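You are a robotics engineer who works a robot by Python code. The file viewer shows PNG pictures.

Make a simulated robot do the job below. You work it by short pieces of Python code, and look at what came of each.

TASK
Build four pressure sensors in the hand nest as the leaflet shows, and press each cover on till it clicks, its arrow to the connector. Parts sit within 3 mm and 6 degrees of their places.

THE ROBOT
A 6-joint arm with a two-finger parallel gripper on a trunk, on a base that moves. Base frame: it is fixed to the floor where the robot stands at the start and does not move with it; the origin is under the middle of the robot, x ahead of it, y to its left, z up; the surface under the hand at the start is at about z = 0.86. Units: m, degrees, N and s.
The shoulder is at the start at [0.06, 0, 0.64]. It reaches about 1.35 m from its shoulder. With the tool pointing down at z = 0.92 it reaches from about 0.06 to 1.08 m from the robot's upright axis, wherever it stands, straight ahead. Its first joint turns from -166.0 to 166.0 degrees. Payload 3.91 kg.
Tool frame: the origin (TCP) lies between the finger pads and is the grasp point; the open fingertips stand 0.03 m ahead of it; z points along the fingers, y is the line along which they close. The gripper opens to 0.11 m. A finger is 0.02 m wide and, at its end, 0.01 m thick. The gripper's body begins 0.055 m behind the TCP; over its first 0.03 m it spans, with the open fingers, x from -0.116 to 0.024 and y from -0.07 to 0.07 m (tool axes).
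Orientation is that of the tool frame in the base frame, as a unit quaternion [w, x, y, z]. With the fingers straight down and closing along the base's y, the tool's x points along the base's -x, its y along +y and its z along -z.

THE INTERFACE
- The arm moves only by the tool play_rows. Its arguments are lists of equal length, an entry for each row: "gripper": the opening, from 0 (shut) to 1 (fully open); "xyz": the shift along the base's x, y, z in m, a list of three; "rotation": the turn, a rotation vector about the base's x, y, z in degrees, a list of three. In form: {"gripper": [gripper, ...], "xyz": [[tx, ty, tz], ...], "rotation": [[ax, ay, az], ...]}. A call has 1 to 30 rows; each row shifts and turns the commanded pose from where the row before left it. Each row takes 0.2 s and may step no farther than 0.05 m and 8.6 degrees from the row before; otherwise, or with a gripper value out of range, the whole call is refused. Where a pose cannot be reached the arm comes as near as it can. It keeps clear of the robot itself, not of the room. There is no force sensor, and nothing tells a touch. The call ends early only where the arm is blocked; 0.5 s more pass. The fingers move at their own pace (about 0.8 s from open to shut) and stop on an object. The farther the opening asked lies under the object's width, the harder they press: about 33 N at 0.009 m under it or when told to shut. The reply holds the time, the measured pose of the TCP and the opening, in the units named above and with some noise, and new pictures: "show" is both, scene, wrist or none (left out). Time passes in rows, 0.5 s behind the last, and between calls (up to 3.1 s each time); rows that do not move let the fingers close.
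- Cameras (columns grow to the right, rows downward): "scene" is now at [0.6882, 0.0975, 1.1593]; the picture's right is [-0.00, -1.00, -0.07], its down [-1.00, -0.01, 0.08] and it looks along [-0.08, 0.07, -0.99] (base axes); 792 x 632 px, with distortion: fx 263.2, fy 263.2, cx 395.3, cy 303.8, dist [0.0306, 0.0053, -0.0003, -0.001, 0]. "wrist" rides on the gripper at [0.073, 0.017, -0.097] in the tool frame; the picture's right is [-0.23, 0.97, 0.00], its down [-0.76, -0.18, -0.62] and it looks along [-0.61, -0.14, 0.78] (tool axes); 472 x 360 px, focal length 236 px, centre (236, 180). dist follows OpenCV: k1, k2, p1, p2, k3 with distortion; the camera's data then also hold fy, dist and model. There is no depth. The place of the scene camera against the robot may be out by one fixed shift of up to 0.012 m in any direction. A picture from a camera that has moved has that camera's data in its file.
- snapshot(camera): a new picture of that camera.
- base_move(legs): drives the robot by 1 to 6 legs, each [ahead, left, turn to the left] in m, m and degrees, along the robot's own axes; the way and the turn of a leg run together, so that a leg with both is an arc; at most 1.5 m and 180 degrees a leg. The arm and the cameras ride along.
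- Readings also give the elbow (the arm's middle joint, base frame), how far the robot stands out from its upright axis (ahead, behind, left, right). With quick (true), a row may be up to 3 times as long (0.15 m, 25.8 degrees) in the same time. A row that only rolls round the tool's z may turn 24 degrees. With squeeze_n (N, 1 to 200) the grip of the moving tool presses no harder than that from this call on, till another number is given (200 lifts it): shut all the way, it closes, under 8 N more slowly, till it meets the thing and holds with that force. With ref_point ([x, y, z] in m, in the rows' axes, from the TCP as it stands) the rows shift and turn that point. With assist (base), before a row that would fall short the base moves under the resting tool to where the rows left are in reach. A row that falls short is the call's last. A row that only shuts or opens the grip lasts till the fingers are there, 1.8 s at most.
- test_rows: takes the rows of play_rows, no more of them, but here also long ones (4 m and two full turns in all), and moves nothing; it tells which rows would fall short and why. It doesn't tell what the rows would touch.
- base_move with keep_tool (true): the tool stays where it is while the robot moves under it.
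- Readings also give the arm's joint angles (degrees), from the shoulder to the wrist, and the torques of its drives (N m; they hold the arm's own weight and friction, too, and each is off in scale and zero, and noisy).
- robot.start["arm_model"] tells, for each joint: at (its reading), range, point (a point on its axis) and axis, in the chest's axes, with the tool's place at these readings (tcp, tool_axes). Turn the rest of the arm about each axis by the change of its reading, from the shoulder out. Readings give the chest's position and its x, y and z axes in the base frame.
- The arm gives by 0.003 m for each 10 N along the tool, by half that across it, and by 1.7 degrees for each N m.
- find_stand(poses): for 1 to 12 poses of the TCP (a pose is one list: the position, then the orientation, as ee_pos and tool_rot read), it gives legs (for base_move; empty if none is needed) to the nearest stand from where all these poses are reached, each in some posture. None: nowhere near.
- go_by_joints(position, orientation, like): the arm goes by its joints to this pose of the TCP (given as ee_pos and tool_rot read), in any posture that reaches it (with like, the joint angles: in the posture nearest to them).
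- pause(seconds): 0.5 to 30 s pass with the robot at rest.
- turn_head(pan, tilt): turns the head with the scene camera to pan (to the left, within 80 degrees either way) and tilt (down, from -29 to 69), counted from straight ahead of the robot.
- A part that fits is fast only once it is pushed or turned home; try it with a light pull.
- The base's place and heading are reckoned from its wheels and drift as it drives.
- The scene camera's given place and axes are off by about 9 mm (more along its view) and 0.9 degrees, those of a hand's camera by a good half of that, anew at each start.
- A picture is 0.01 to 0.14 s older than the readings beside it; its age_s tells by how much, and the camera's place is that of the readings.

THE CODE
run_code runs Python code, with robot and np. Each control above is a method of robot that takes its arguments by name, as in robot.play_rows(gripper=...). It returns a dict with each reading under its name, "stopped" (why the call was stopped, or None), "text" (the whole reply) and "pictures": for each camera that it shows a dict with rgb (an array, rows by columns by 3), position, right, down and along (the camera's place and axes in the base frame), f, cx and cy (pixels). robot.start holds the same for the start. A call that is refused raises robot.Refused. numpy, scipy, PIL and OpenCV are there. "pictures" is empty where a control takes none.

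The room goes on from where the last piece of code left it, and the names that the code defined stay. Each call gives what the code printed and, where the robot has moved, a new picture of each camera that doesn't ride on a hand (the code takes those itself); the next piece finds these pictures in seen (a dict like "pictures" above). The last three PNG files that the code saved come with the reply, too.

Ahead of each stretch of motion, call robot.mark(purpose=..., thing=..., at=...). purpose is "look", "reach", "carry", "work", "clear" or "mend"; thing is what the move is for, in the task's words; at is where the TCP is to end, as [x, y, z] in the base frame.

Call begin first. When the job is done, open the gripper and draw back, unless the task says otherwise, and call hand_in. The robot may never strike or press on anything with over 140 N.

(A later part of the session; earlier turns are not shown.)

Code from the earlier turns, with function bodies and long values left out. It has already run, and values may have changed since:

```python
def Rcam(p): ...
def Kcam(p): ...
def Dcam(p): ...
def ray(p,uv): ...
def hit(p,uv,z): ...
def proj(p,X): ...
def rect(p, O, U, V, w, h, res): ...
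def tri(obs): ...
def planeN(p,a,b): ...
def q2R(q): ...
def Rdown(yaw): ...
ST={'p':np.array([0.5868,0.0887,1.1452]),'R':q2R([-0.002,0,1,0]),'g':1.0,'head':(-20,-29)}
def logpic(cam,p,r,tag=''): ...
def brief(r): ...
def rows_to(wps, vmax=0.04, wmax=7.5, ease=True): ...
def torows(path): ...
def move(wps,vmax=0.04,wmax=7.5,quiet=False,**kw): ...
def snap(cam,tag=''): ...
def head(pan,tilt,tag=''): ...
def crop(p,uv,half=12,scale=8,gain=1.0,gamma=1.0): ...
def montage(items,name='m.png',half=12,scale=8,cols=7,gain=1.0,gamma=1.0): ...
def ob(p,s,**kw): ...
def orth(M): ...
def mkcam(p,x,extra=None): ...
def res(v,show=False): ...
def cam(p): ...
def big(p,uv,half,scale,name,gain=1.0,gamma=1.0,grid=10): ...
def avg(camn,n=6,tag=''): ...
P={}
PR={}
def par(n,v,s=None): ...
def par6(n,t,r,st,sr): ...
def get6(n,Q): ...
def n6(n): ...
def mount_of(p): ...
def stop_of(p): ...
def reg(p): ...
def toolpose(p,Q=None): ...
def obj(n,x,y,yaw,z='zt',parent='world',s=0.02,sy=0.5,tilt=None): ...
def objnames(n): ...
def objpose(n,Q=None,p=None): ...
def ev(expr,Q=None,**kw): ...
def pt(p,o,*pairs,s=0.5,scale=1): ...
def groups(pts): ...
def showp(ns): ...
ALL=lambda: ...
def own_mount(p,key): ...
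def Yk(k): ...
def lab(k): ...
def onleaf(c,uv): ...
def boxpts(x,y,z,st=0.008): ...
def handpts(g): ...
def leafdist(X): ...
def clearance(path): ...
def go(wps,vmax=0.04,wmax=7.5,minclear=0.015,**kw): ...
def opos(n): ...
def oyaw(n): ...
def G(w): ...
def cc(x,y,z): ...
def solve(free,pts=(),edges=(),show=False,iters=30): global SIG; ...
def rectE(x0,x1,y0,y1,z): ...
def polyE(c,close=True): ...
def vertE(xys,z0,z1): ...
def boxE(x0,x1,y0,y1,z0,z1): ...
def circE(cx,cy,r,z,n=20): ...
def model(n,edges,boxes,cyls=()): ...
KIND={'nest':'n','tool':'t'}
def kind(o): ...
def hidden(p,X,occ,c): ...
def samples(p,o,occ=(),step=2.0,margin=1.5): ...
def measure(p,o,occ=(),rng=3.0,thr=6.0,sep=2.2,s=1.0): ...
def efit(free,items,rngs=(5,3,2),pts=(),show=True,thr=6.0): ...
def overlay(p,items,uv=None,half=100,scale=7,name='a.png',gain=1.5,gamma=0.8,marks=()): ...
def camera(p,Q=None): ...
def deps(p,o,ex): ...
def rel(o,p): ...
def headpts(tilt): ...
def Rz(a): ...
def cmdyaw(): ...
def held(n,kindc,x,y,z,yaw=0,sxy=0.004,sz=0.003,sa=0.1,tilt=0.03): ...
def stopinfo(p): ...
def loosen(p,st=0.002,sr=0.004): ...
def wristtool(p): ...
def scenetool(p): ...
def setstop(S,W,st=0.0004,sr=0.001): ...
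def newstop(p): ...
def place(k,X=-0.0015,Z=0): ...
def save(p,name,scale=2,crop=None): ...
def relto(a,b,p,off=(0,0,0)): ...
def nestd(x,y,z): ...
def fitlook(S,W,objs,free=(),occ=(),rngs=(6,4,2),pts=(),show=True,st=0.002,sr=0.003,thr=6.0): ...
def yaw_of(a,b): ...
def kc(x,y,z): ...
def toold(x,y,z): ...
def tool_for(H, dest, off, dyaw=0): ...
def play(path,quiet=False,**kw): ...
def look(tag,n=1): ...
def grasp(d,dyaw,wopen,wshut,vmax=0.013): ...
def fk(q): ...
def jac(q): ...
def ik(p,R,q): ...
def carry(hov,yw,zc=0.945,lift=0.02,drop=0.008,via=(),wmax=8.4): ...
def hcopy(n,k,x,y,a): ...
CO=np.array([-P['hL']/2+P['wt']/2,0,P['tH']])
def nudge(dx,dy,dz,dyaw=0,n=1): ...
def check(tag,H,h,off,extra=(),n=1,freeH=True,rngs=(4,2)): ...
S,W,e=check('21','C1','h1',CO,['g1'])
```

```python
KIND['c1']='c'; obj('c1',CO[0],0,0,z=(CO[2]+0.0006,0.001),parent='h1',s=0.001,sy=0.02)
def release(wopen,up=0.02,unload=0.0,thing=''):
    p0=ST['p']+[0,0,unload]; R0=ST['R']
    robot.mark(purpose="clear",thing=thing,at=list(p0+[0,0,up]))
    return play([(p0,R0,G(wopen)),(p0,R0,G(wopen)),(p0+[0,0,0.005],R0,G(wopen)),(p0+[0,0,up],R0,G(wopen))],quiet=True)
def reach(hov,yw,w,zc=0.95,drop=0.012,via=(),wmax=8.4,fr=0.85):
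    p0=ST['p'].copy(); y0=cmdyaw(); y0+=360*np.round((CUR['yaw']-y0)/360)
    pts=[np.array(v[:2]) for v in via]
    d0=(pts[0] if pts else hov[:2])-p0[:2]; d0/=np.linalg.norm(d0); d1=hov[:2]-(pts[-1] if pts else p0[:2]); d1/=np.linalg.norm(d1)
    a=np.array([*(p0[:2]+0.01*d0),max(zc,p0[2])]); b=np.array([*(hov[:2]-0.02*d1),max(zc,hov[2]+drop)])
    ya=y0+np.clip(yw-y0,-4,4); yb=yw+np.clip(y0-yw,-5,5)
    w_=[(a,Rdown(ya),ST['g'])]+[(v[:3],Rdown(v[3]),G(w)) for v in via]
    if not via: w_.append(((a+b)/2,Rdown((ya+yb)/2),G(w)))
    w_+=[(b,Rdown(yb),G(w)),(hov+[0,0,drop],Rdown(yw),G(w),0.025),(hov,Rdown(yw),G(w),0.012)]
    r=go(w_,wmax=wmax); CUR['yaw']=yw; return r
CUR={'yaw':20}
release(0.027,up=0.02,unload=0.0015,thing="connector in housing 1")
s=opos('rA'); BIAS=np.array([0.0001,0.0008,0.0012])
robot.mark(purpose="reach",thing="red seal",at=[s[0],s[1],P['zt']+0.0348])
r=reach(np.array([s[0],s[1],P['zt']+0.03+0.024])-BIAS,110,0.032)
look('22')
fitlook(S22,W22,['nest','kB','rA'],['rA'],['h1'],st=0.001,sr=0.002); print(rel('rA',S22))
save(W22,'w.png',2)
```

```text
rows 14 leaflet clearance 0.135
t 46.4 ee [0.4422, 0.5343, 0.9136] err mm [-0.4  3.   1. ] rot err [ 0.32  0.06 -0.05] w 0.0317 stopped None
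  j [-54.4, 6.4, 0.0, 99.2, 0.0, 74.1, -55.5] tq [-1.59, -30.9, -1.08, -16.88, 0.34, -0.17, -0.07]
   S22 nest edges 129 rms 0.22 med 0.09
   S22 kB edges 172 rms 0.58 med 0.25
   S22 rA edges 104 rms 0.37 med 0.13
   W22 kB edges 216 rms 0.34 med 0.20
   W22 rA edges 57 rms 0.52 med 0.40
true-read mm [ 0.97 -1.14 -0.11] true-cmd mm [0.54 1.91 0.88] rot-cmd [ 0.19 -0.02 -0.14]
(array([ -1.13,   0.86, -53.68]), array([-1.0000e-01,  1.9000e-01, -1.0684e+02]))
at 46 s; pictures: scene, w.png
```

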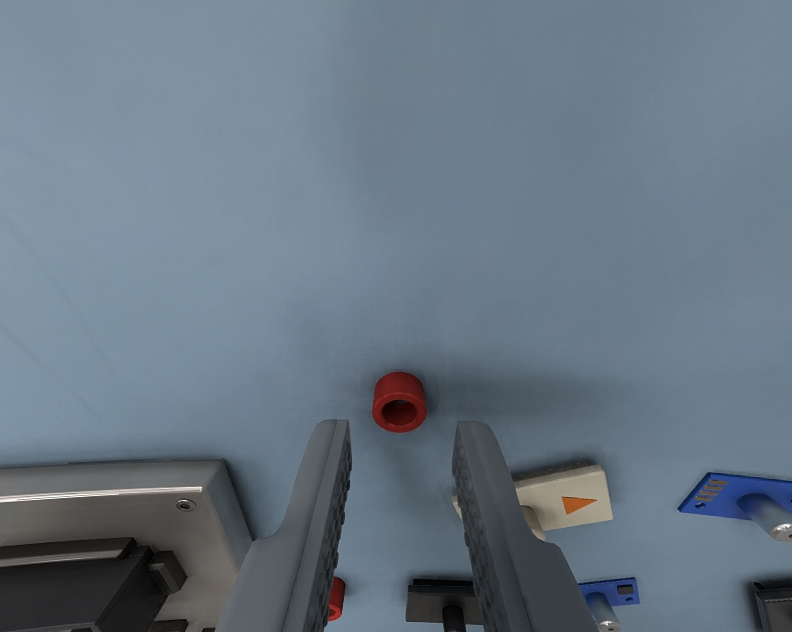

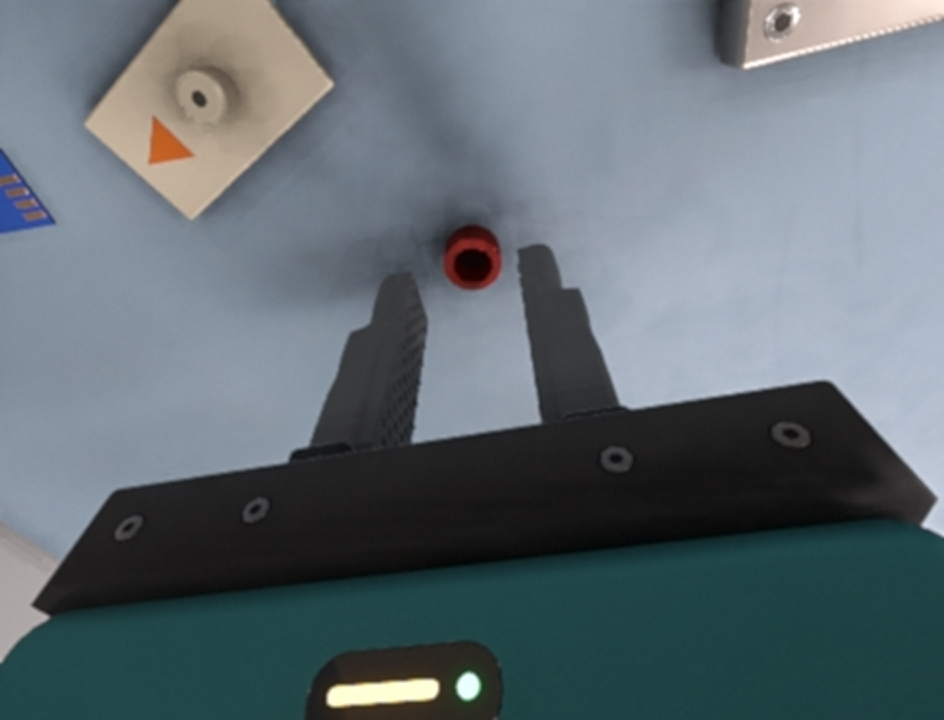

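```python
r=grasp((-0.8,0.7,-19.2),0,0.028,0.0135)
look('23')
held('R1','r',0,0,-0.0346,tilt=0.005)
fitlook(S23,W23,['nest','kB','R1'],['R1'],['R1','h1']); showp(objnames('R1'))
overlay(S23,['R1'],half=70,scale=8,gain=1.3)
```

```text
t 48.1 ee [0.4429, 0.5326, 0.8951] err mm [0.7 2.3 1.7] rot err [-0.03  0.16 -0.05] w 0.0189 stopped None
  j [-54.3, 6.8, 0.0, 100.7, 0.1, 72.4, -55.6] tq [-1.25, -30.81, -1.24, -17.1, 0.35, -0.02, -0.07]
   S23 nest edges 91 rms 0.36 med 0.17
   S23 kB edges 192 rms 0.59 med 0.39
   S23 R1 edges 94 rms 0.33 med 0.16
   W23 kB edges 238 rms 0.39 med 0.24
   W23 R1 edges 33 rms 0.53 med 0.54
true-read mm [ 0.42 -0.56  0.11] true-cmd mm [1.07 1.78 1.8 ] rot-cmd [ 0.27  0.25 -0.17]
R1.x=0.28±0.17; R1.y=-0.00±0.08; R1.a=0.51±3.28; R1.z=-33.97±0.12; R1.rx=-0.00±0.25; R1.ry=0.18±0.22
at 48 s; pictures: scene, a.png
```

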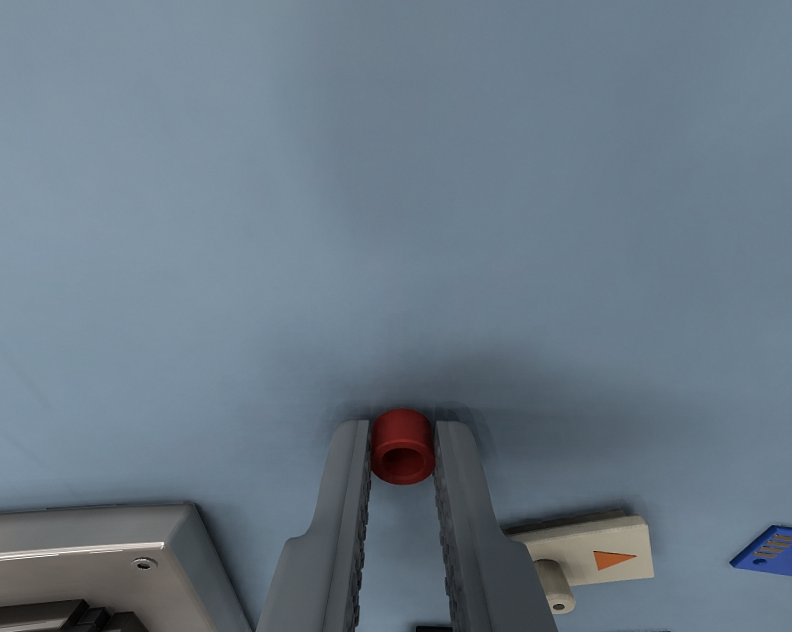

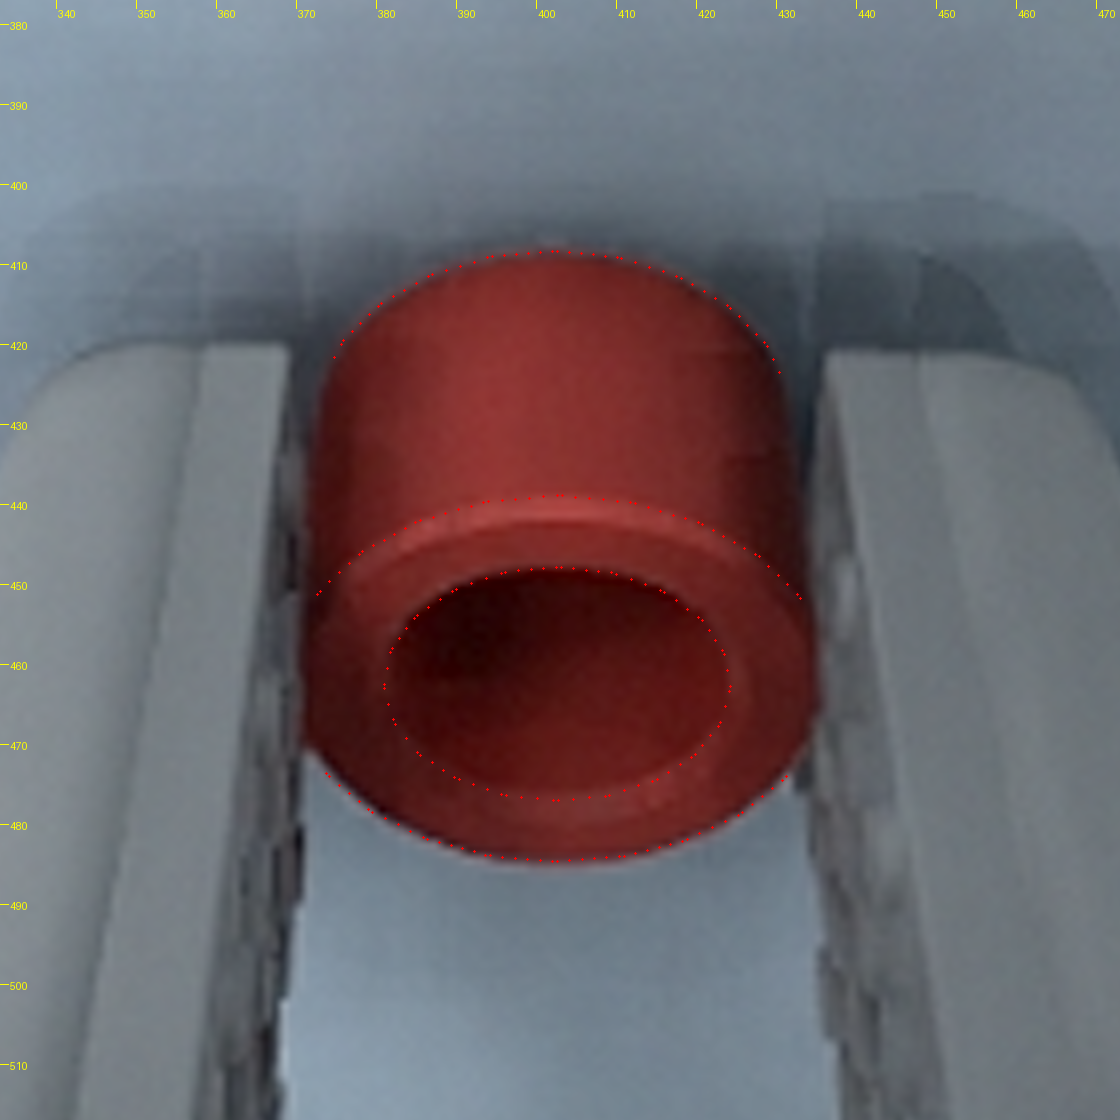

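```python
P['R1.a']=np.radians(-90); PR['R1.a']=(P['R1.a'],0.001)
RO=np.array([0,0,P['bT']])
fin,yw=tool_for('R1','g1',RO); print(fin,yw)
robot.mark(purpose="carry",thing="red seal onto the sensor in housing 1",at=list(fin))
r=carry(fin+[0,0,0.0155]-BIAS,yw,zc=0.942)
S,W=look('24',2)
fitlook(S,W,['nest','h1','R1','c1'],['R1','h1','c1'],['h1','R1','nest','c1','g1'],rngs=(5,3,2))
showp(objnames('R1')+objnames('h1')+objnames('c1')); print(relto('R1','g1',S,RO))
overlay(S,[('R1',['h1']),('h1',['R1','nest','c1']),('g1',['h1','R1','c1']),('c1',['h1'])],uv=(380,420),half=150,scale=5,gain=1.6)
overlay(W,[('R1',['h1']),('h1',['R1','nest','c1']),('g1',['h1','R1','c1']),('c1',['h1'])],uv=(250,130),half=80,scale=9,gain=1.4,name='b.png')
```

```text
[0.34283537 0.3950041  0.91646523] 110.2746583175402
rows 8 leaflet clearance 0.141
t 50.2 ee [0.3423, 0.3955, 0.9319] err mm [-0.4  1.3  1.1] rot err [0.07 0.09 0.09] w 0.0189 stopped None
  j [-54.5, -10.0, 0.0, 114.6, 0.1, 75.3, -55.9] tq [-1.16, -13.01, -0.68, -17.64, 0.27, -0.27, 0.02]
   S24 nest edges 339 rms 0.23 med 0.11
   S24 h1 edges 324 rms 0.57 med 0.46
   S24 R1 edges 70 rms 0.57 med 0.20
   S24 c1 edges 180 rms 0.48 med 0.25
   W24 nest edges 144 rms 0.24 med 0.17
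   W24 h1 edges 130 rms 0.71 med 0.27
   W24 R1 edges 33 rms 0.68 med 0.66
   W24 c1 edges 75 rms 0.56 med 0.37
true-read mm [ 0.24 -0.48  0.15] true-cmd mm [-0.2   0.82  1.28] rot-cmd [-0.02 -0.02  0.14]
R1.x=0.17±0.20; R1.y=-0.02±0.09; R1.a=-90.00±0.06; R1.z=-34.00±0.15; R1.rx=-0.23±0.25; R1.ry=-0.05±0.27; h1.x=-1.80±0.09; h1.y=120.33±0.06; h1.a=0.10±0.11; c1.x=-31.87±0.08; c1.y=0.19±0.13; c1.a=-0.07±0.29; c1.z=7.62±0.12
(array([-0.14,  0.1 , 15.55]), array([-0.25, -0.07,  0.11]))
at 50 s; pictures: scene, a.png, b.png
```

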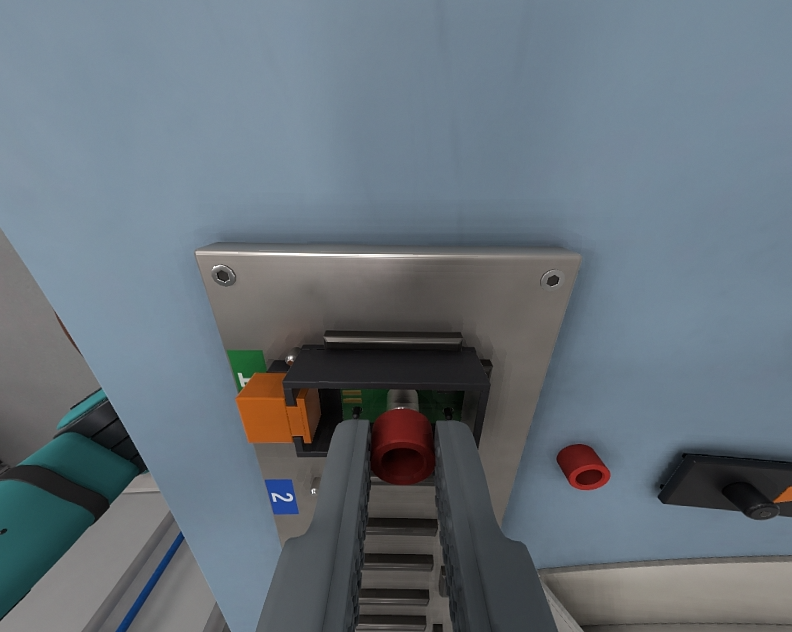

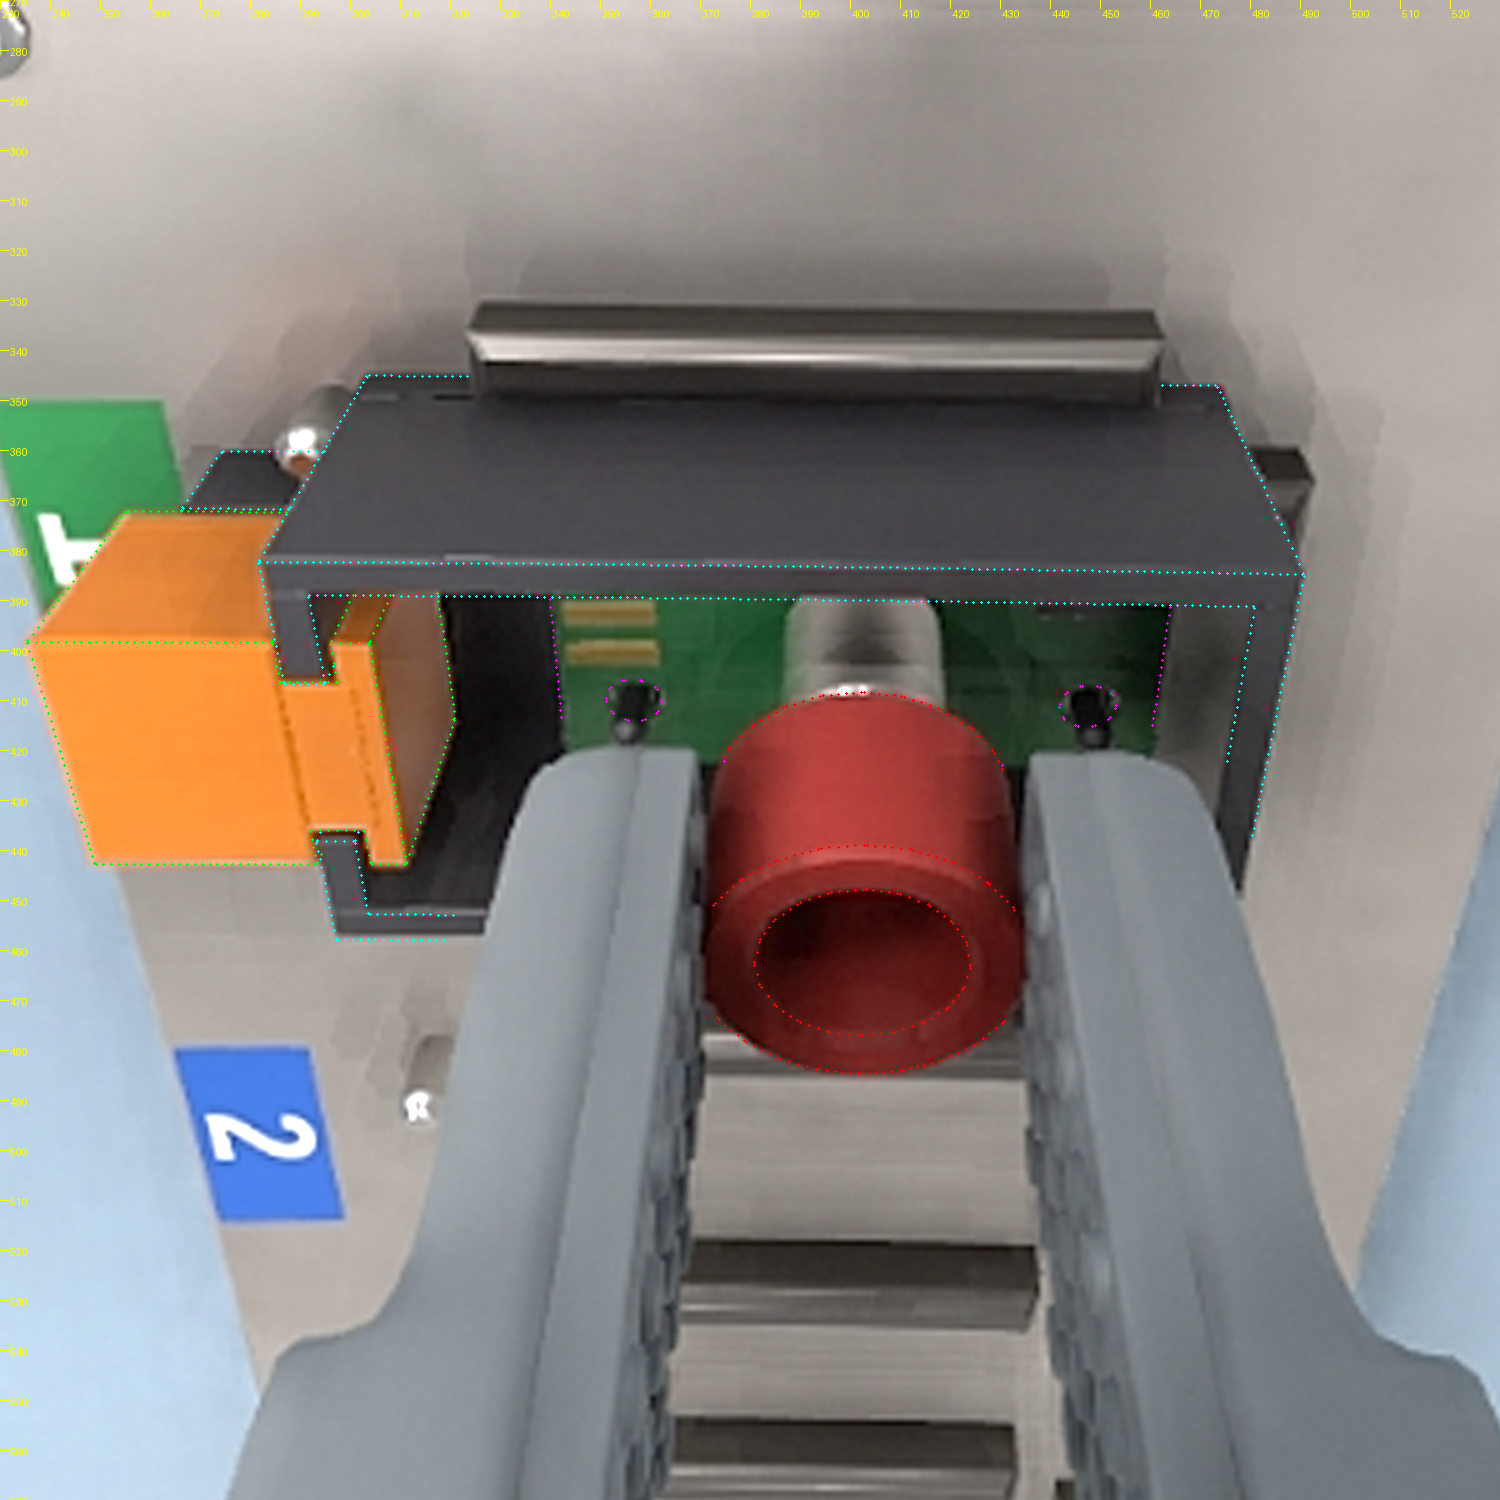

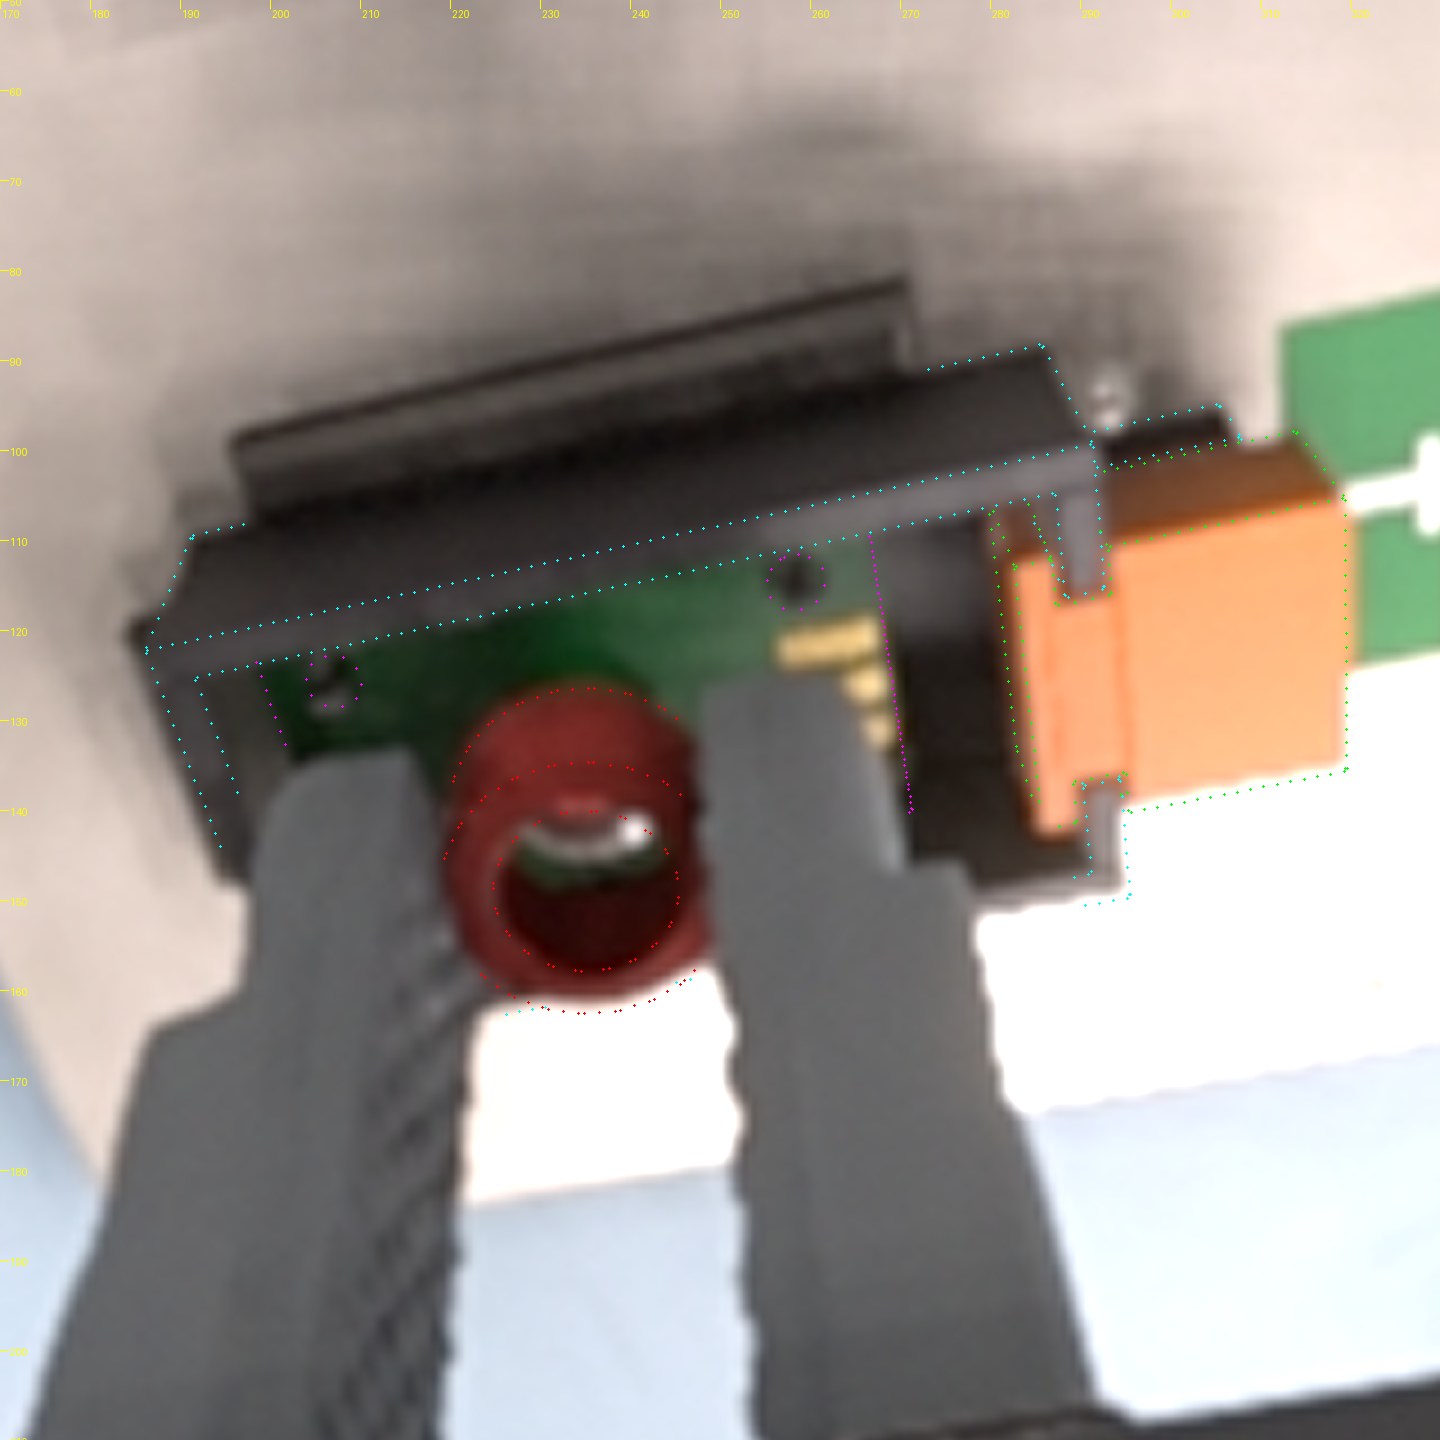

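```python
r=nudge(0.1,-0.1,-16.6,0,n=5)
S,W=look('25')
fitlook(S,W,['nest','h1','R1','c1'],['R1','h1'],['h1','R1','nest','c1','g1'],rngs=(5,3,2),show=False)
showp(objnames('R1')+objnames('h1')); print(relto('R1','g1',S,RO))
big(W,(250,140),70,9,'b.png',gain=1.4,gamma=0.8)
```

```text
t 51.6 ee [0.3417, 0.3954, 0.9175] err mm [-1.2  1.3  3.3] rot err [0.23 0.12 0.09] w 0.0189 stopped None
  j [-54.6, -9.7, 0.0, 115.9, 0.1, 73.6, -55.8] tq [-1.3, -10.84, -0.2, -15.09, 0.38, 0.07, -0.03]
true-read mm [ 0.87  0.29 -0.4 ] true-cmd mm [-0.29  1.55  2.94] rot-cmd [ 0.1  -0.03  0.11]
R1.x=-0.15±0.21; R1.y=-0.08±0.10; R1.a=-90.00±0.06; R1.z=-34.24±0.15; R1.rx=-0.19±0.23; R1.ry=-0.04±0.26; h1.x=-1.67±0.07; h1.y=120.43±0.05; h1.a=0.08±0.08
(array([0.09, 0.37, 0.37]), array([-0.11, -0.09,  0.1 ]))
at 52 s; pictures: scene, b.png
```

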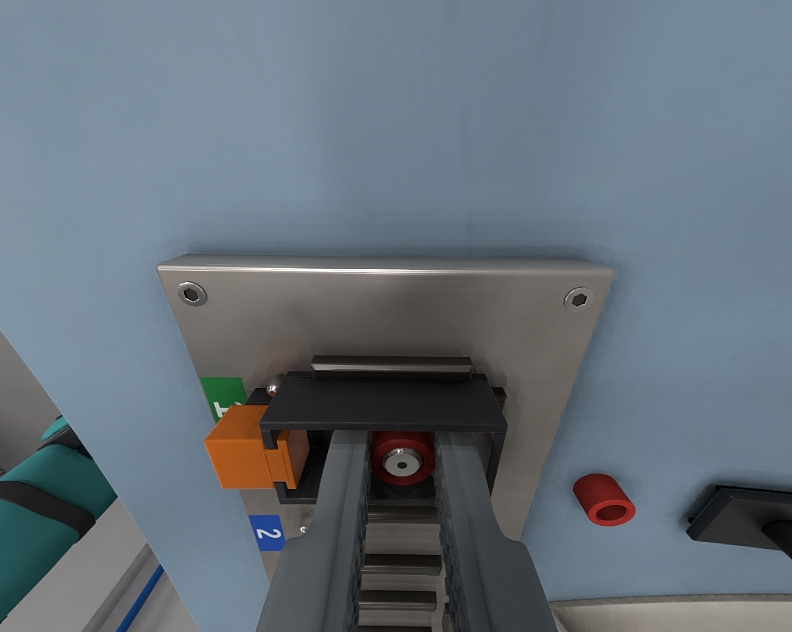

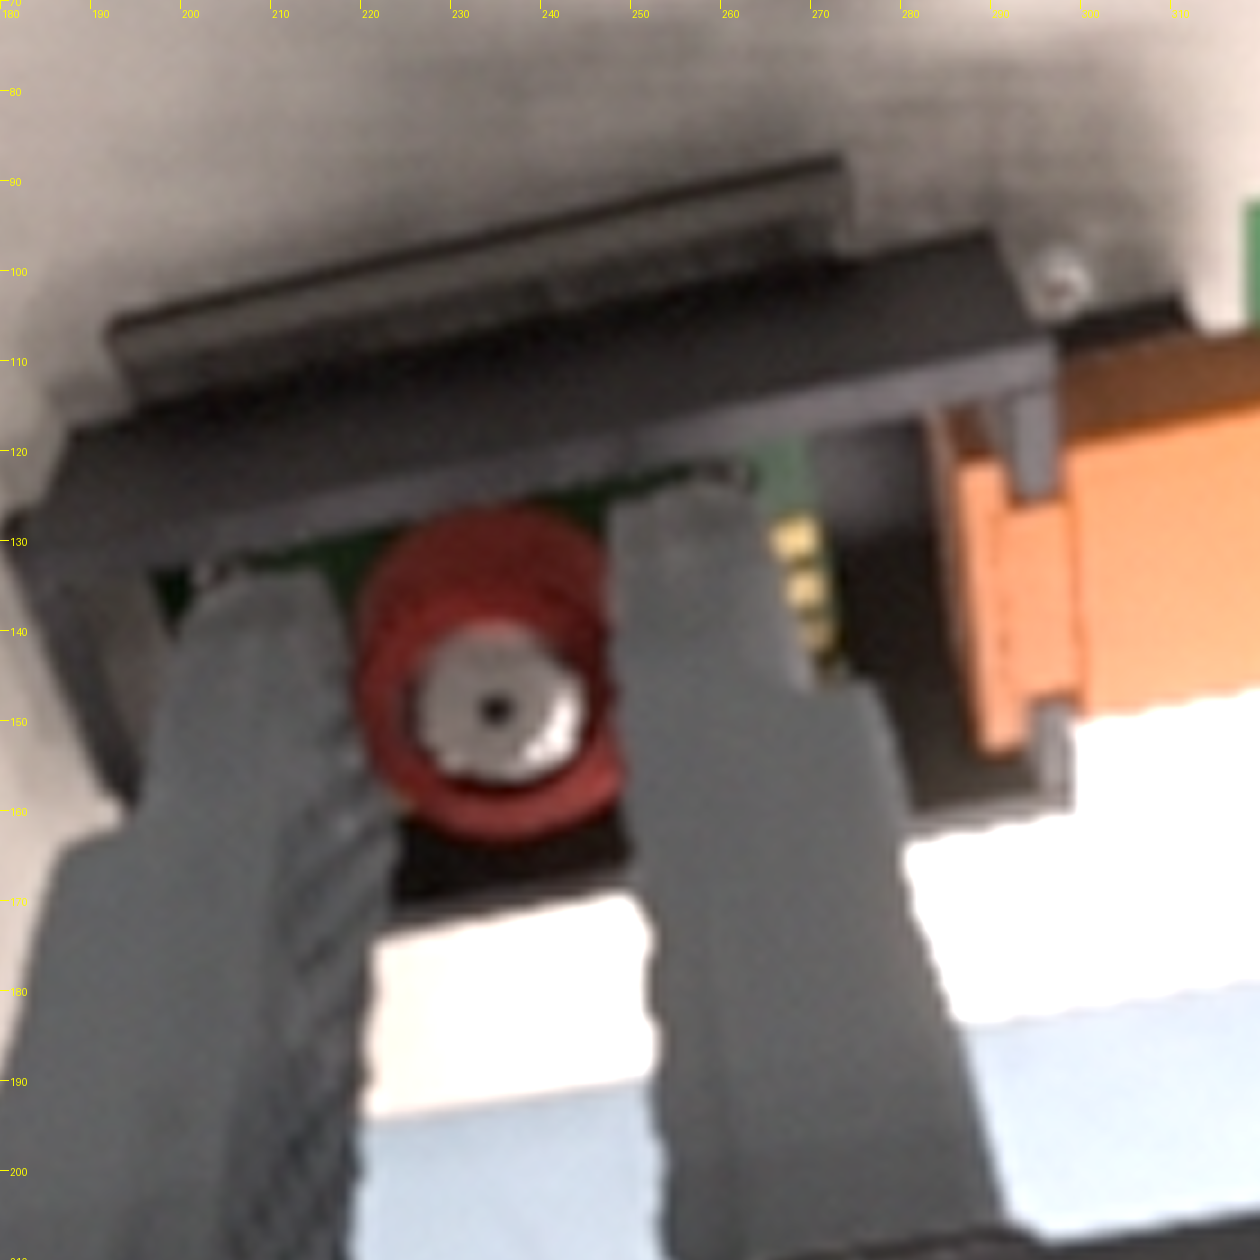

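```python
KIND['r1_']='r'; obj('r1_',0,0,0,z=(P['bT'],0.001),parent='g1',s=0.001,sy=0.01)
big(S23,(580,560),80,8,'a.png',gain=1.4,gamma=0.7)
big(S25,(735,520),60,10,'b.png',gain=2.5,gamma=0.7)
big(S22,(450,590),60,10,'c.png',gain=2.5,gamma=0.7)
```

```text
at 52 s; pictures: a.png, b.png, c.png
```

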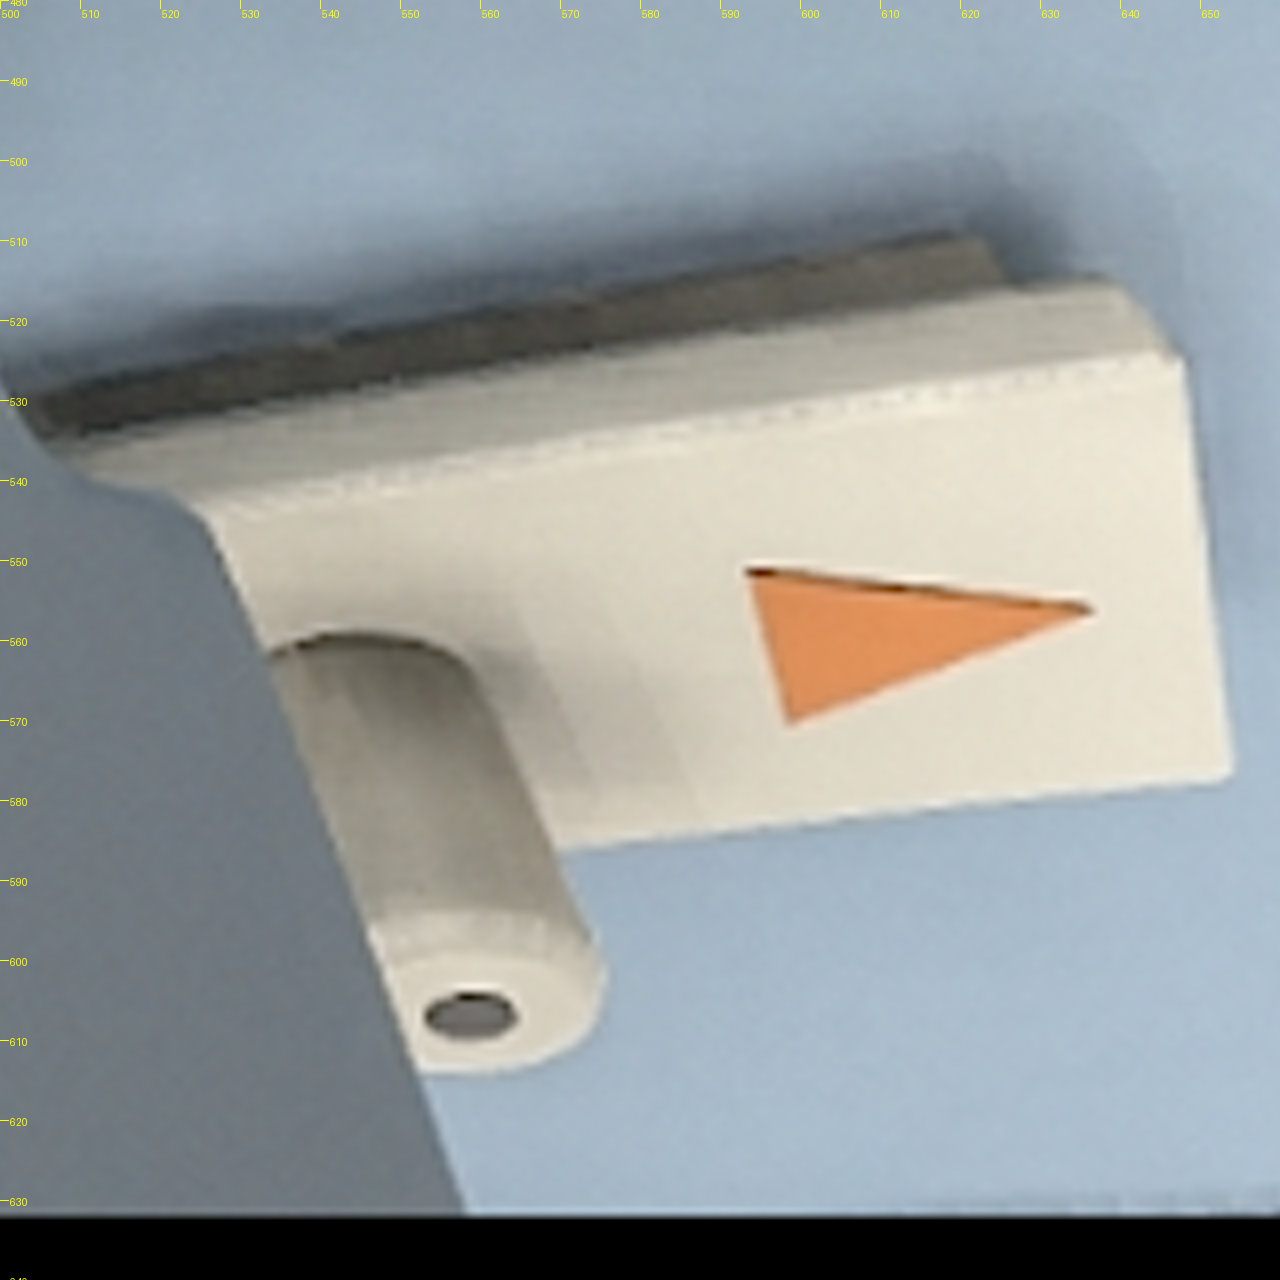

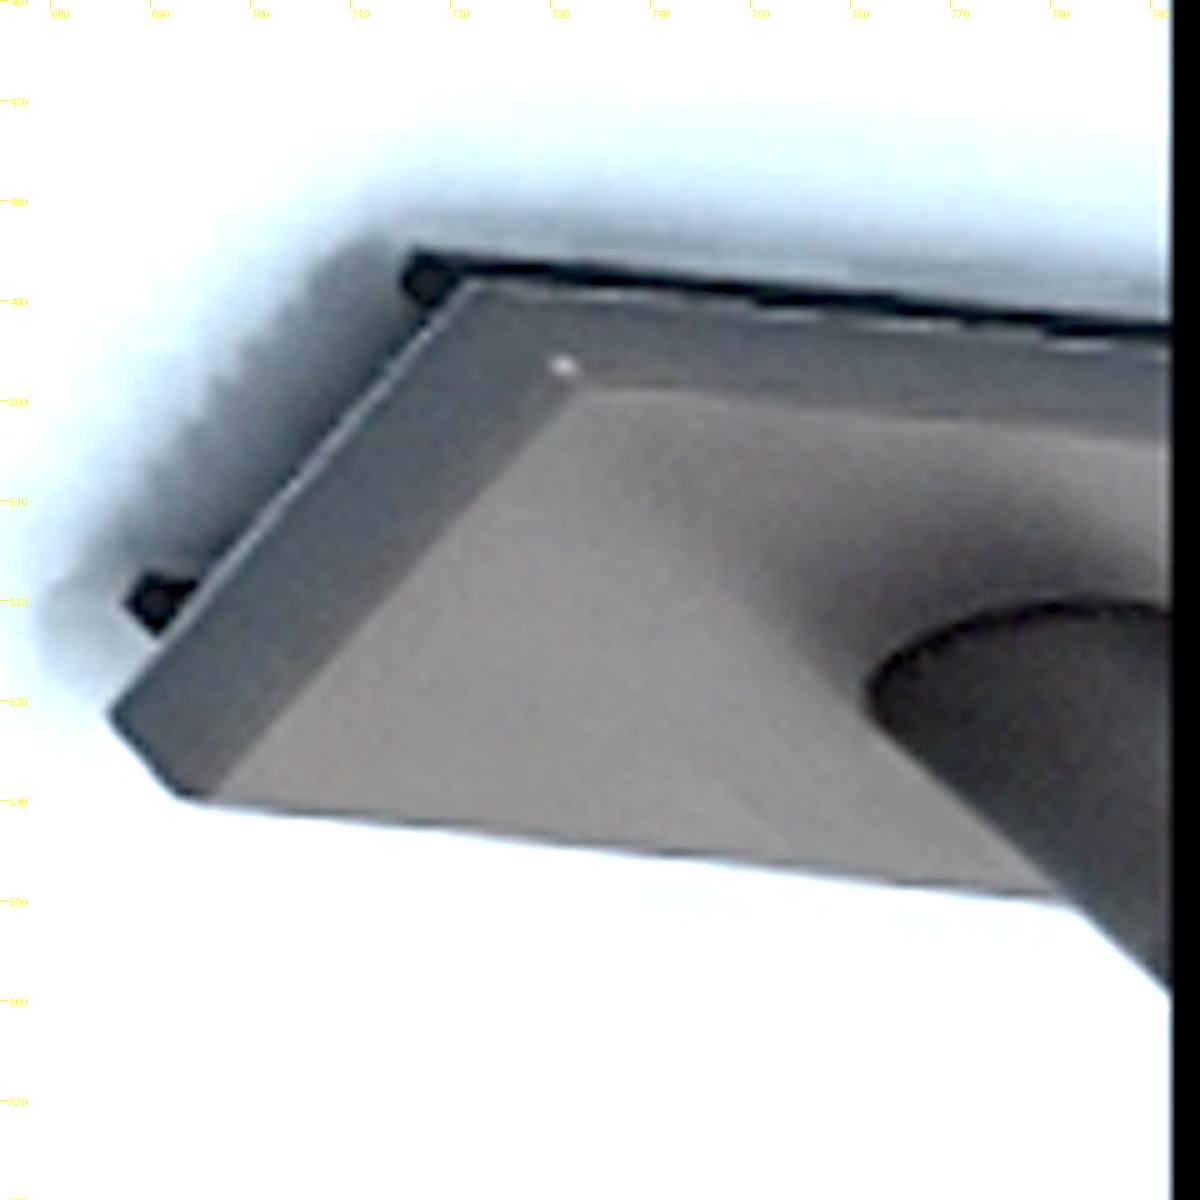

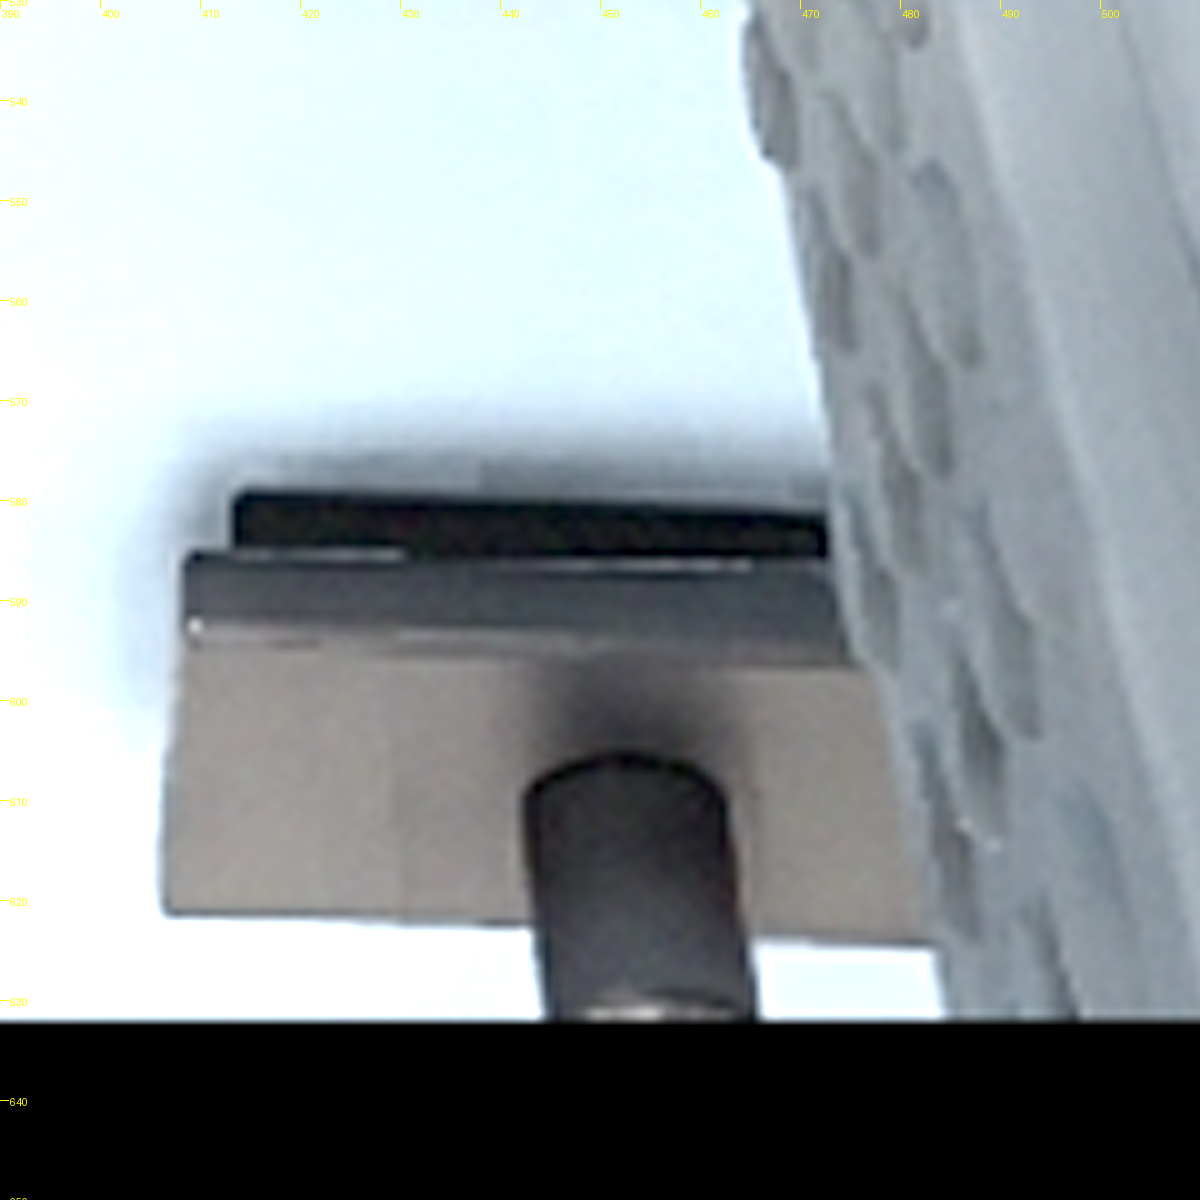

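```python
release(0.024,up=0.02,unload=0.001,thing="red seal in housing 1")
def port(k): t,R=objpose(k); return t+R@np.array([P['vp'],0,0])
s=port('kB'); yw=oyaw('kB')+270; print(yw)
robot.mark(purpose="reach",thing="cream cover",at=[s[0],s[1],s[2]+0.0337])
r=reach(np.array([s[0],s[1],s[2]+0.03+0.024])-BIAS,yw,0.024,zc=0.945)
S,W=look('26')
fitlook(S,W,['nest','kB','bA'],['kB'],['h1'],st=0.001,sr=0.002); print(rel('kB',S))
save(W,'w.png',2)
```

```text
132.61560498236258
rows 8 leaflet clearance 0.069
t 55.0 ee [0.5211, 0.4899, 0.9187] err mm [1.1 0.9 1.6] rot err [ 0.08  0.47 -0.16] w 0.024 stopped None
  j [-46.8, 8.0, 0.0, 96.7, 0.4, 75.4, -85.8] tq [-1.07, -32.97, -0.61, -16.76, 0.28, -0.13, -0.03]
   S26 kB edges 336 rms 0.34 med 0.12
   S26 bA edges 104 rms 0.41 med 0.24
   W26 nest edges 6 rms 0.51 med 0.53
   W26 kB edges 80 rms 0.24 med 0.12
true-read mm [-0.64  0.28 -0.16] true-cmd mm [0.48 1.21 1.48] rot-cmd [ 0.14  0.49 -0.24]
(array([ -0.51,  -5.06, -54.25]), array([ 0.13,  0.55, 90.22]))
at 55 s; pictures: scene, w.png
```

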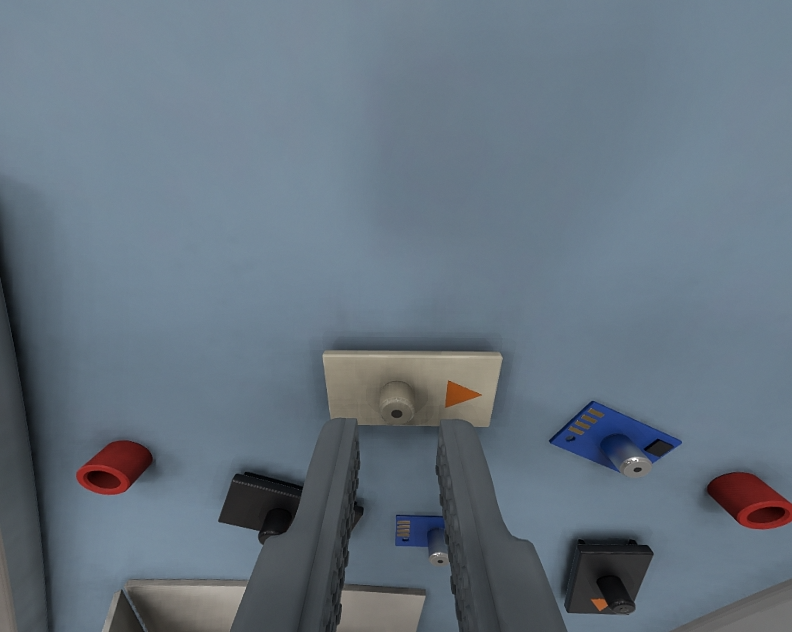

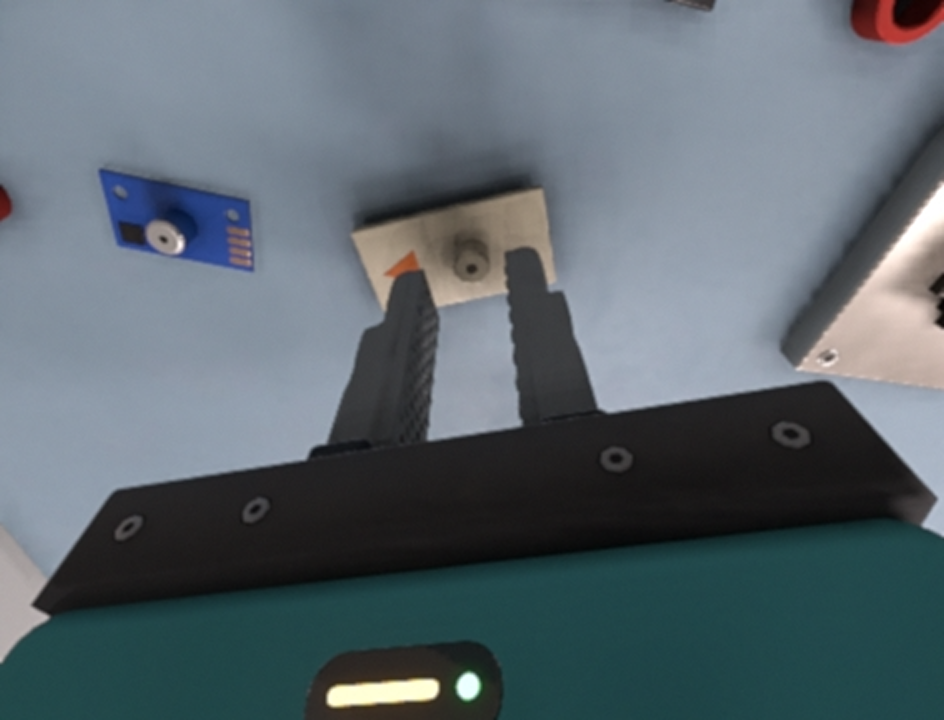

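```python
r=grasp((-0.45,0.4,-20.8),0.1,0.021,0.0)
S,W=look('27',2)
held('K1','k',0,-0.0055,-0.0335,yaw=90,tilt=0.006)
fitlook(S,W,['bA','K1'],['K1'],['K1'],st=0.0007,sr=0.002); showp(objnames('K1'))
overlay(S,['K1'],half=140,scale=5,gain=1.1)
# other parts from the last hover
c=camera(S26); z=P['zt']
a=hit(c,[(633,469)],z+P['sH'])[0]; b=hit(c,[(549,441),(592,401),(682,443)],z+0.001); obj('bB',a[0],a[1],yaw_of(b[1],b[2]))
a=hit(c,[(102,479),(768,515)],z+P['eH']); obj('rB',a[0][0],a[0][1],0); obj('rC',a[1][0],a[1][1],0)
a=hit(c,[(234,481),(219,522),(298,495)],z+0.0072); yw=yaw_of(a[2],a[0]); m=(a[0]+a[1])/2-Rz(yw).apply([P['vL']/2,0,0]); obj('kC',m[0],m[1],yw,z='zt+vD')
a=hit(c,[(580,553),(652,553),(567,612),(632,612)],z+0.0072); obj('kD',*a.mean(0)[:2],yaw_of(a[2:].mean(0),a[:2].mean(0)),z='zt+vD')
its=[(S26,o) for o in('bB','rB','rC','kC','kD')]+[(W26,'bB')]
efit(sum([objnames(o) for o in('bB','rB','rC','kC','kD')],[]),its,rngs=(8,5,3))
its+=[(S25,'kC'),(S24,'kC'),(S25,'rB'),(S24,'rB'),(S22,'bB'),(W10,'bB'),(S10,'kC')]
efit(sum([objnames(o) for o in('bB','rB','rC','kC','kD')],[]),its,rngs=(5,3,2))
for o in('bB','rB','rC','kC','kD'): showp(objnames(o))
overlay(S26,['bB','rB','rC','kC','kD','bA'],uv=(430,500),half=365,scale=2.1,gain=1.6,name='b.png')
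```

```text
t 56.4 ee [0.5209, 0.4897, 0.899] err mm [0.9 1.3 2.7] rot err [ 0.35  0.22 -0.26] w 0.0117 stopped None
  j [-46.8, 8.2, 0.0, 98.6, 0.4, 72.9, -85.8] tq [-1.45, -30.5, -1.2, -16.36, 0.35, -0.07, -0.08]
   S27 bA edges 74 rms 0.45 med 0.19
   S27 K1 edges 376 rms 0.47 med 0.17
   W27 K1 edges 63 rms 0.44 med 0.15
true-read mm [-0.81 -0.36 -0.97] true-cmd mm [0.1  0.97 1.76] rot-cmd [ 0.38  0.27 -0.3 ]
K1.x=-0.46±0.08; K1.y=-5.59±0.05; K1.a=90.14±0.15; K1.z=-33.70±0.06; K1.rx=0.73±0.15; K1.ry=0.24±0.15
   S26 bB edges 141 rms 0.27 med 0.12
   S26 rB edges 87 rms 0.52 med 0.37
   S26 rC edges 92 rms 0.71 med 0.53
   S26 kC edges 105 rms 0.52 med 0.28
   S26 kD edges 147 rms 1.01 med 0.31
   W26 bB edges 84 rms 0.64 med 0.43
   S26 bB edges 141 rms 0.32 med 0.18
   S26 rB edges 87 rms 0.52 med 0.38
   S26 rC edges 92 rms 0.64 med 0.49
   S26 kC edges 104 rms 0.56 med 0.38
   S26 kD edges 134 rms 0.63 med 0.28
   W26 bB edges 84 rms 0.66 med 0.58
   S25 kC edges 115 rms 0.60 med 0.47
   S24 kC edges 167 rms 1.10 med 0.73
   S25 rB edges 74 rms 0.46 med 0.28
   S24 rB edges 69 rms 0.33 med 0.22
   S22 bB edges 177 rms 0.49 med 0.28
   W10 bB edges 53 rms 0.60 med 0.46
   S10 kC edges 46 rms 0.87 med 0.57
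bB.x=613.98±0.05; bB.y=532.86±0.06; bB.a=16.25±0.21
rB.x=456.48±0.06; rB.y=370.11±0.07; rB.a=-0.01±7.12
rC.x=676.79±0.12; rC.y=554.89±0.10; rC.a=2.66±9.15
kC.x=535.88±0.07; kC.y=391.72±0.07; kC.a=-161.63±0.19
kD.x=702.16±0.12; kD.y=470.30±0.11; kD.a=139.70±0.29
at 56 s; pictures: scene, a.png, b.png
```

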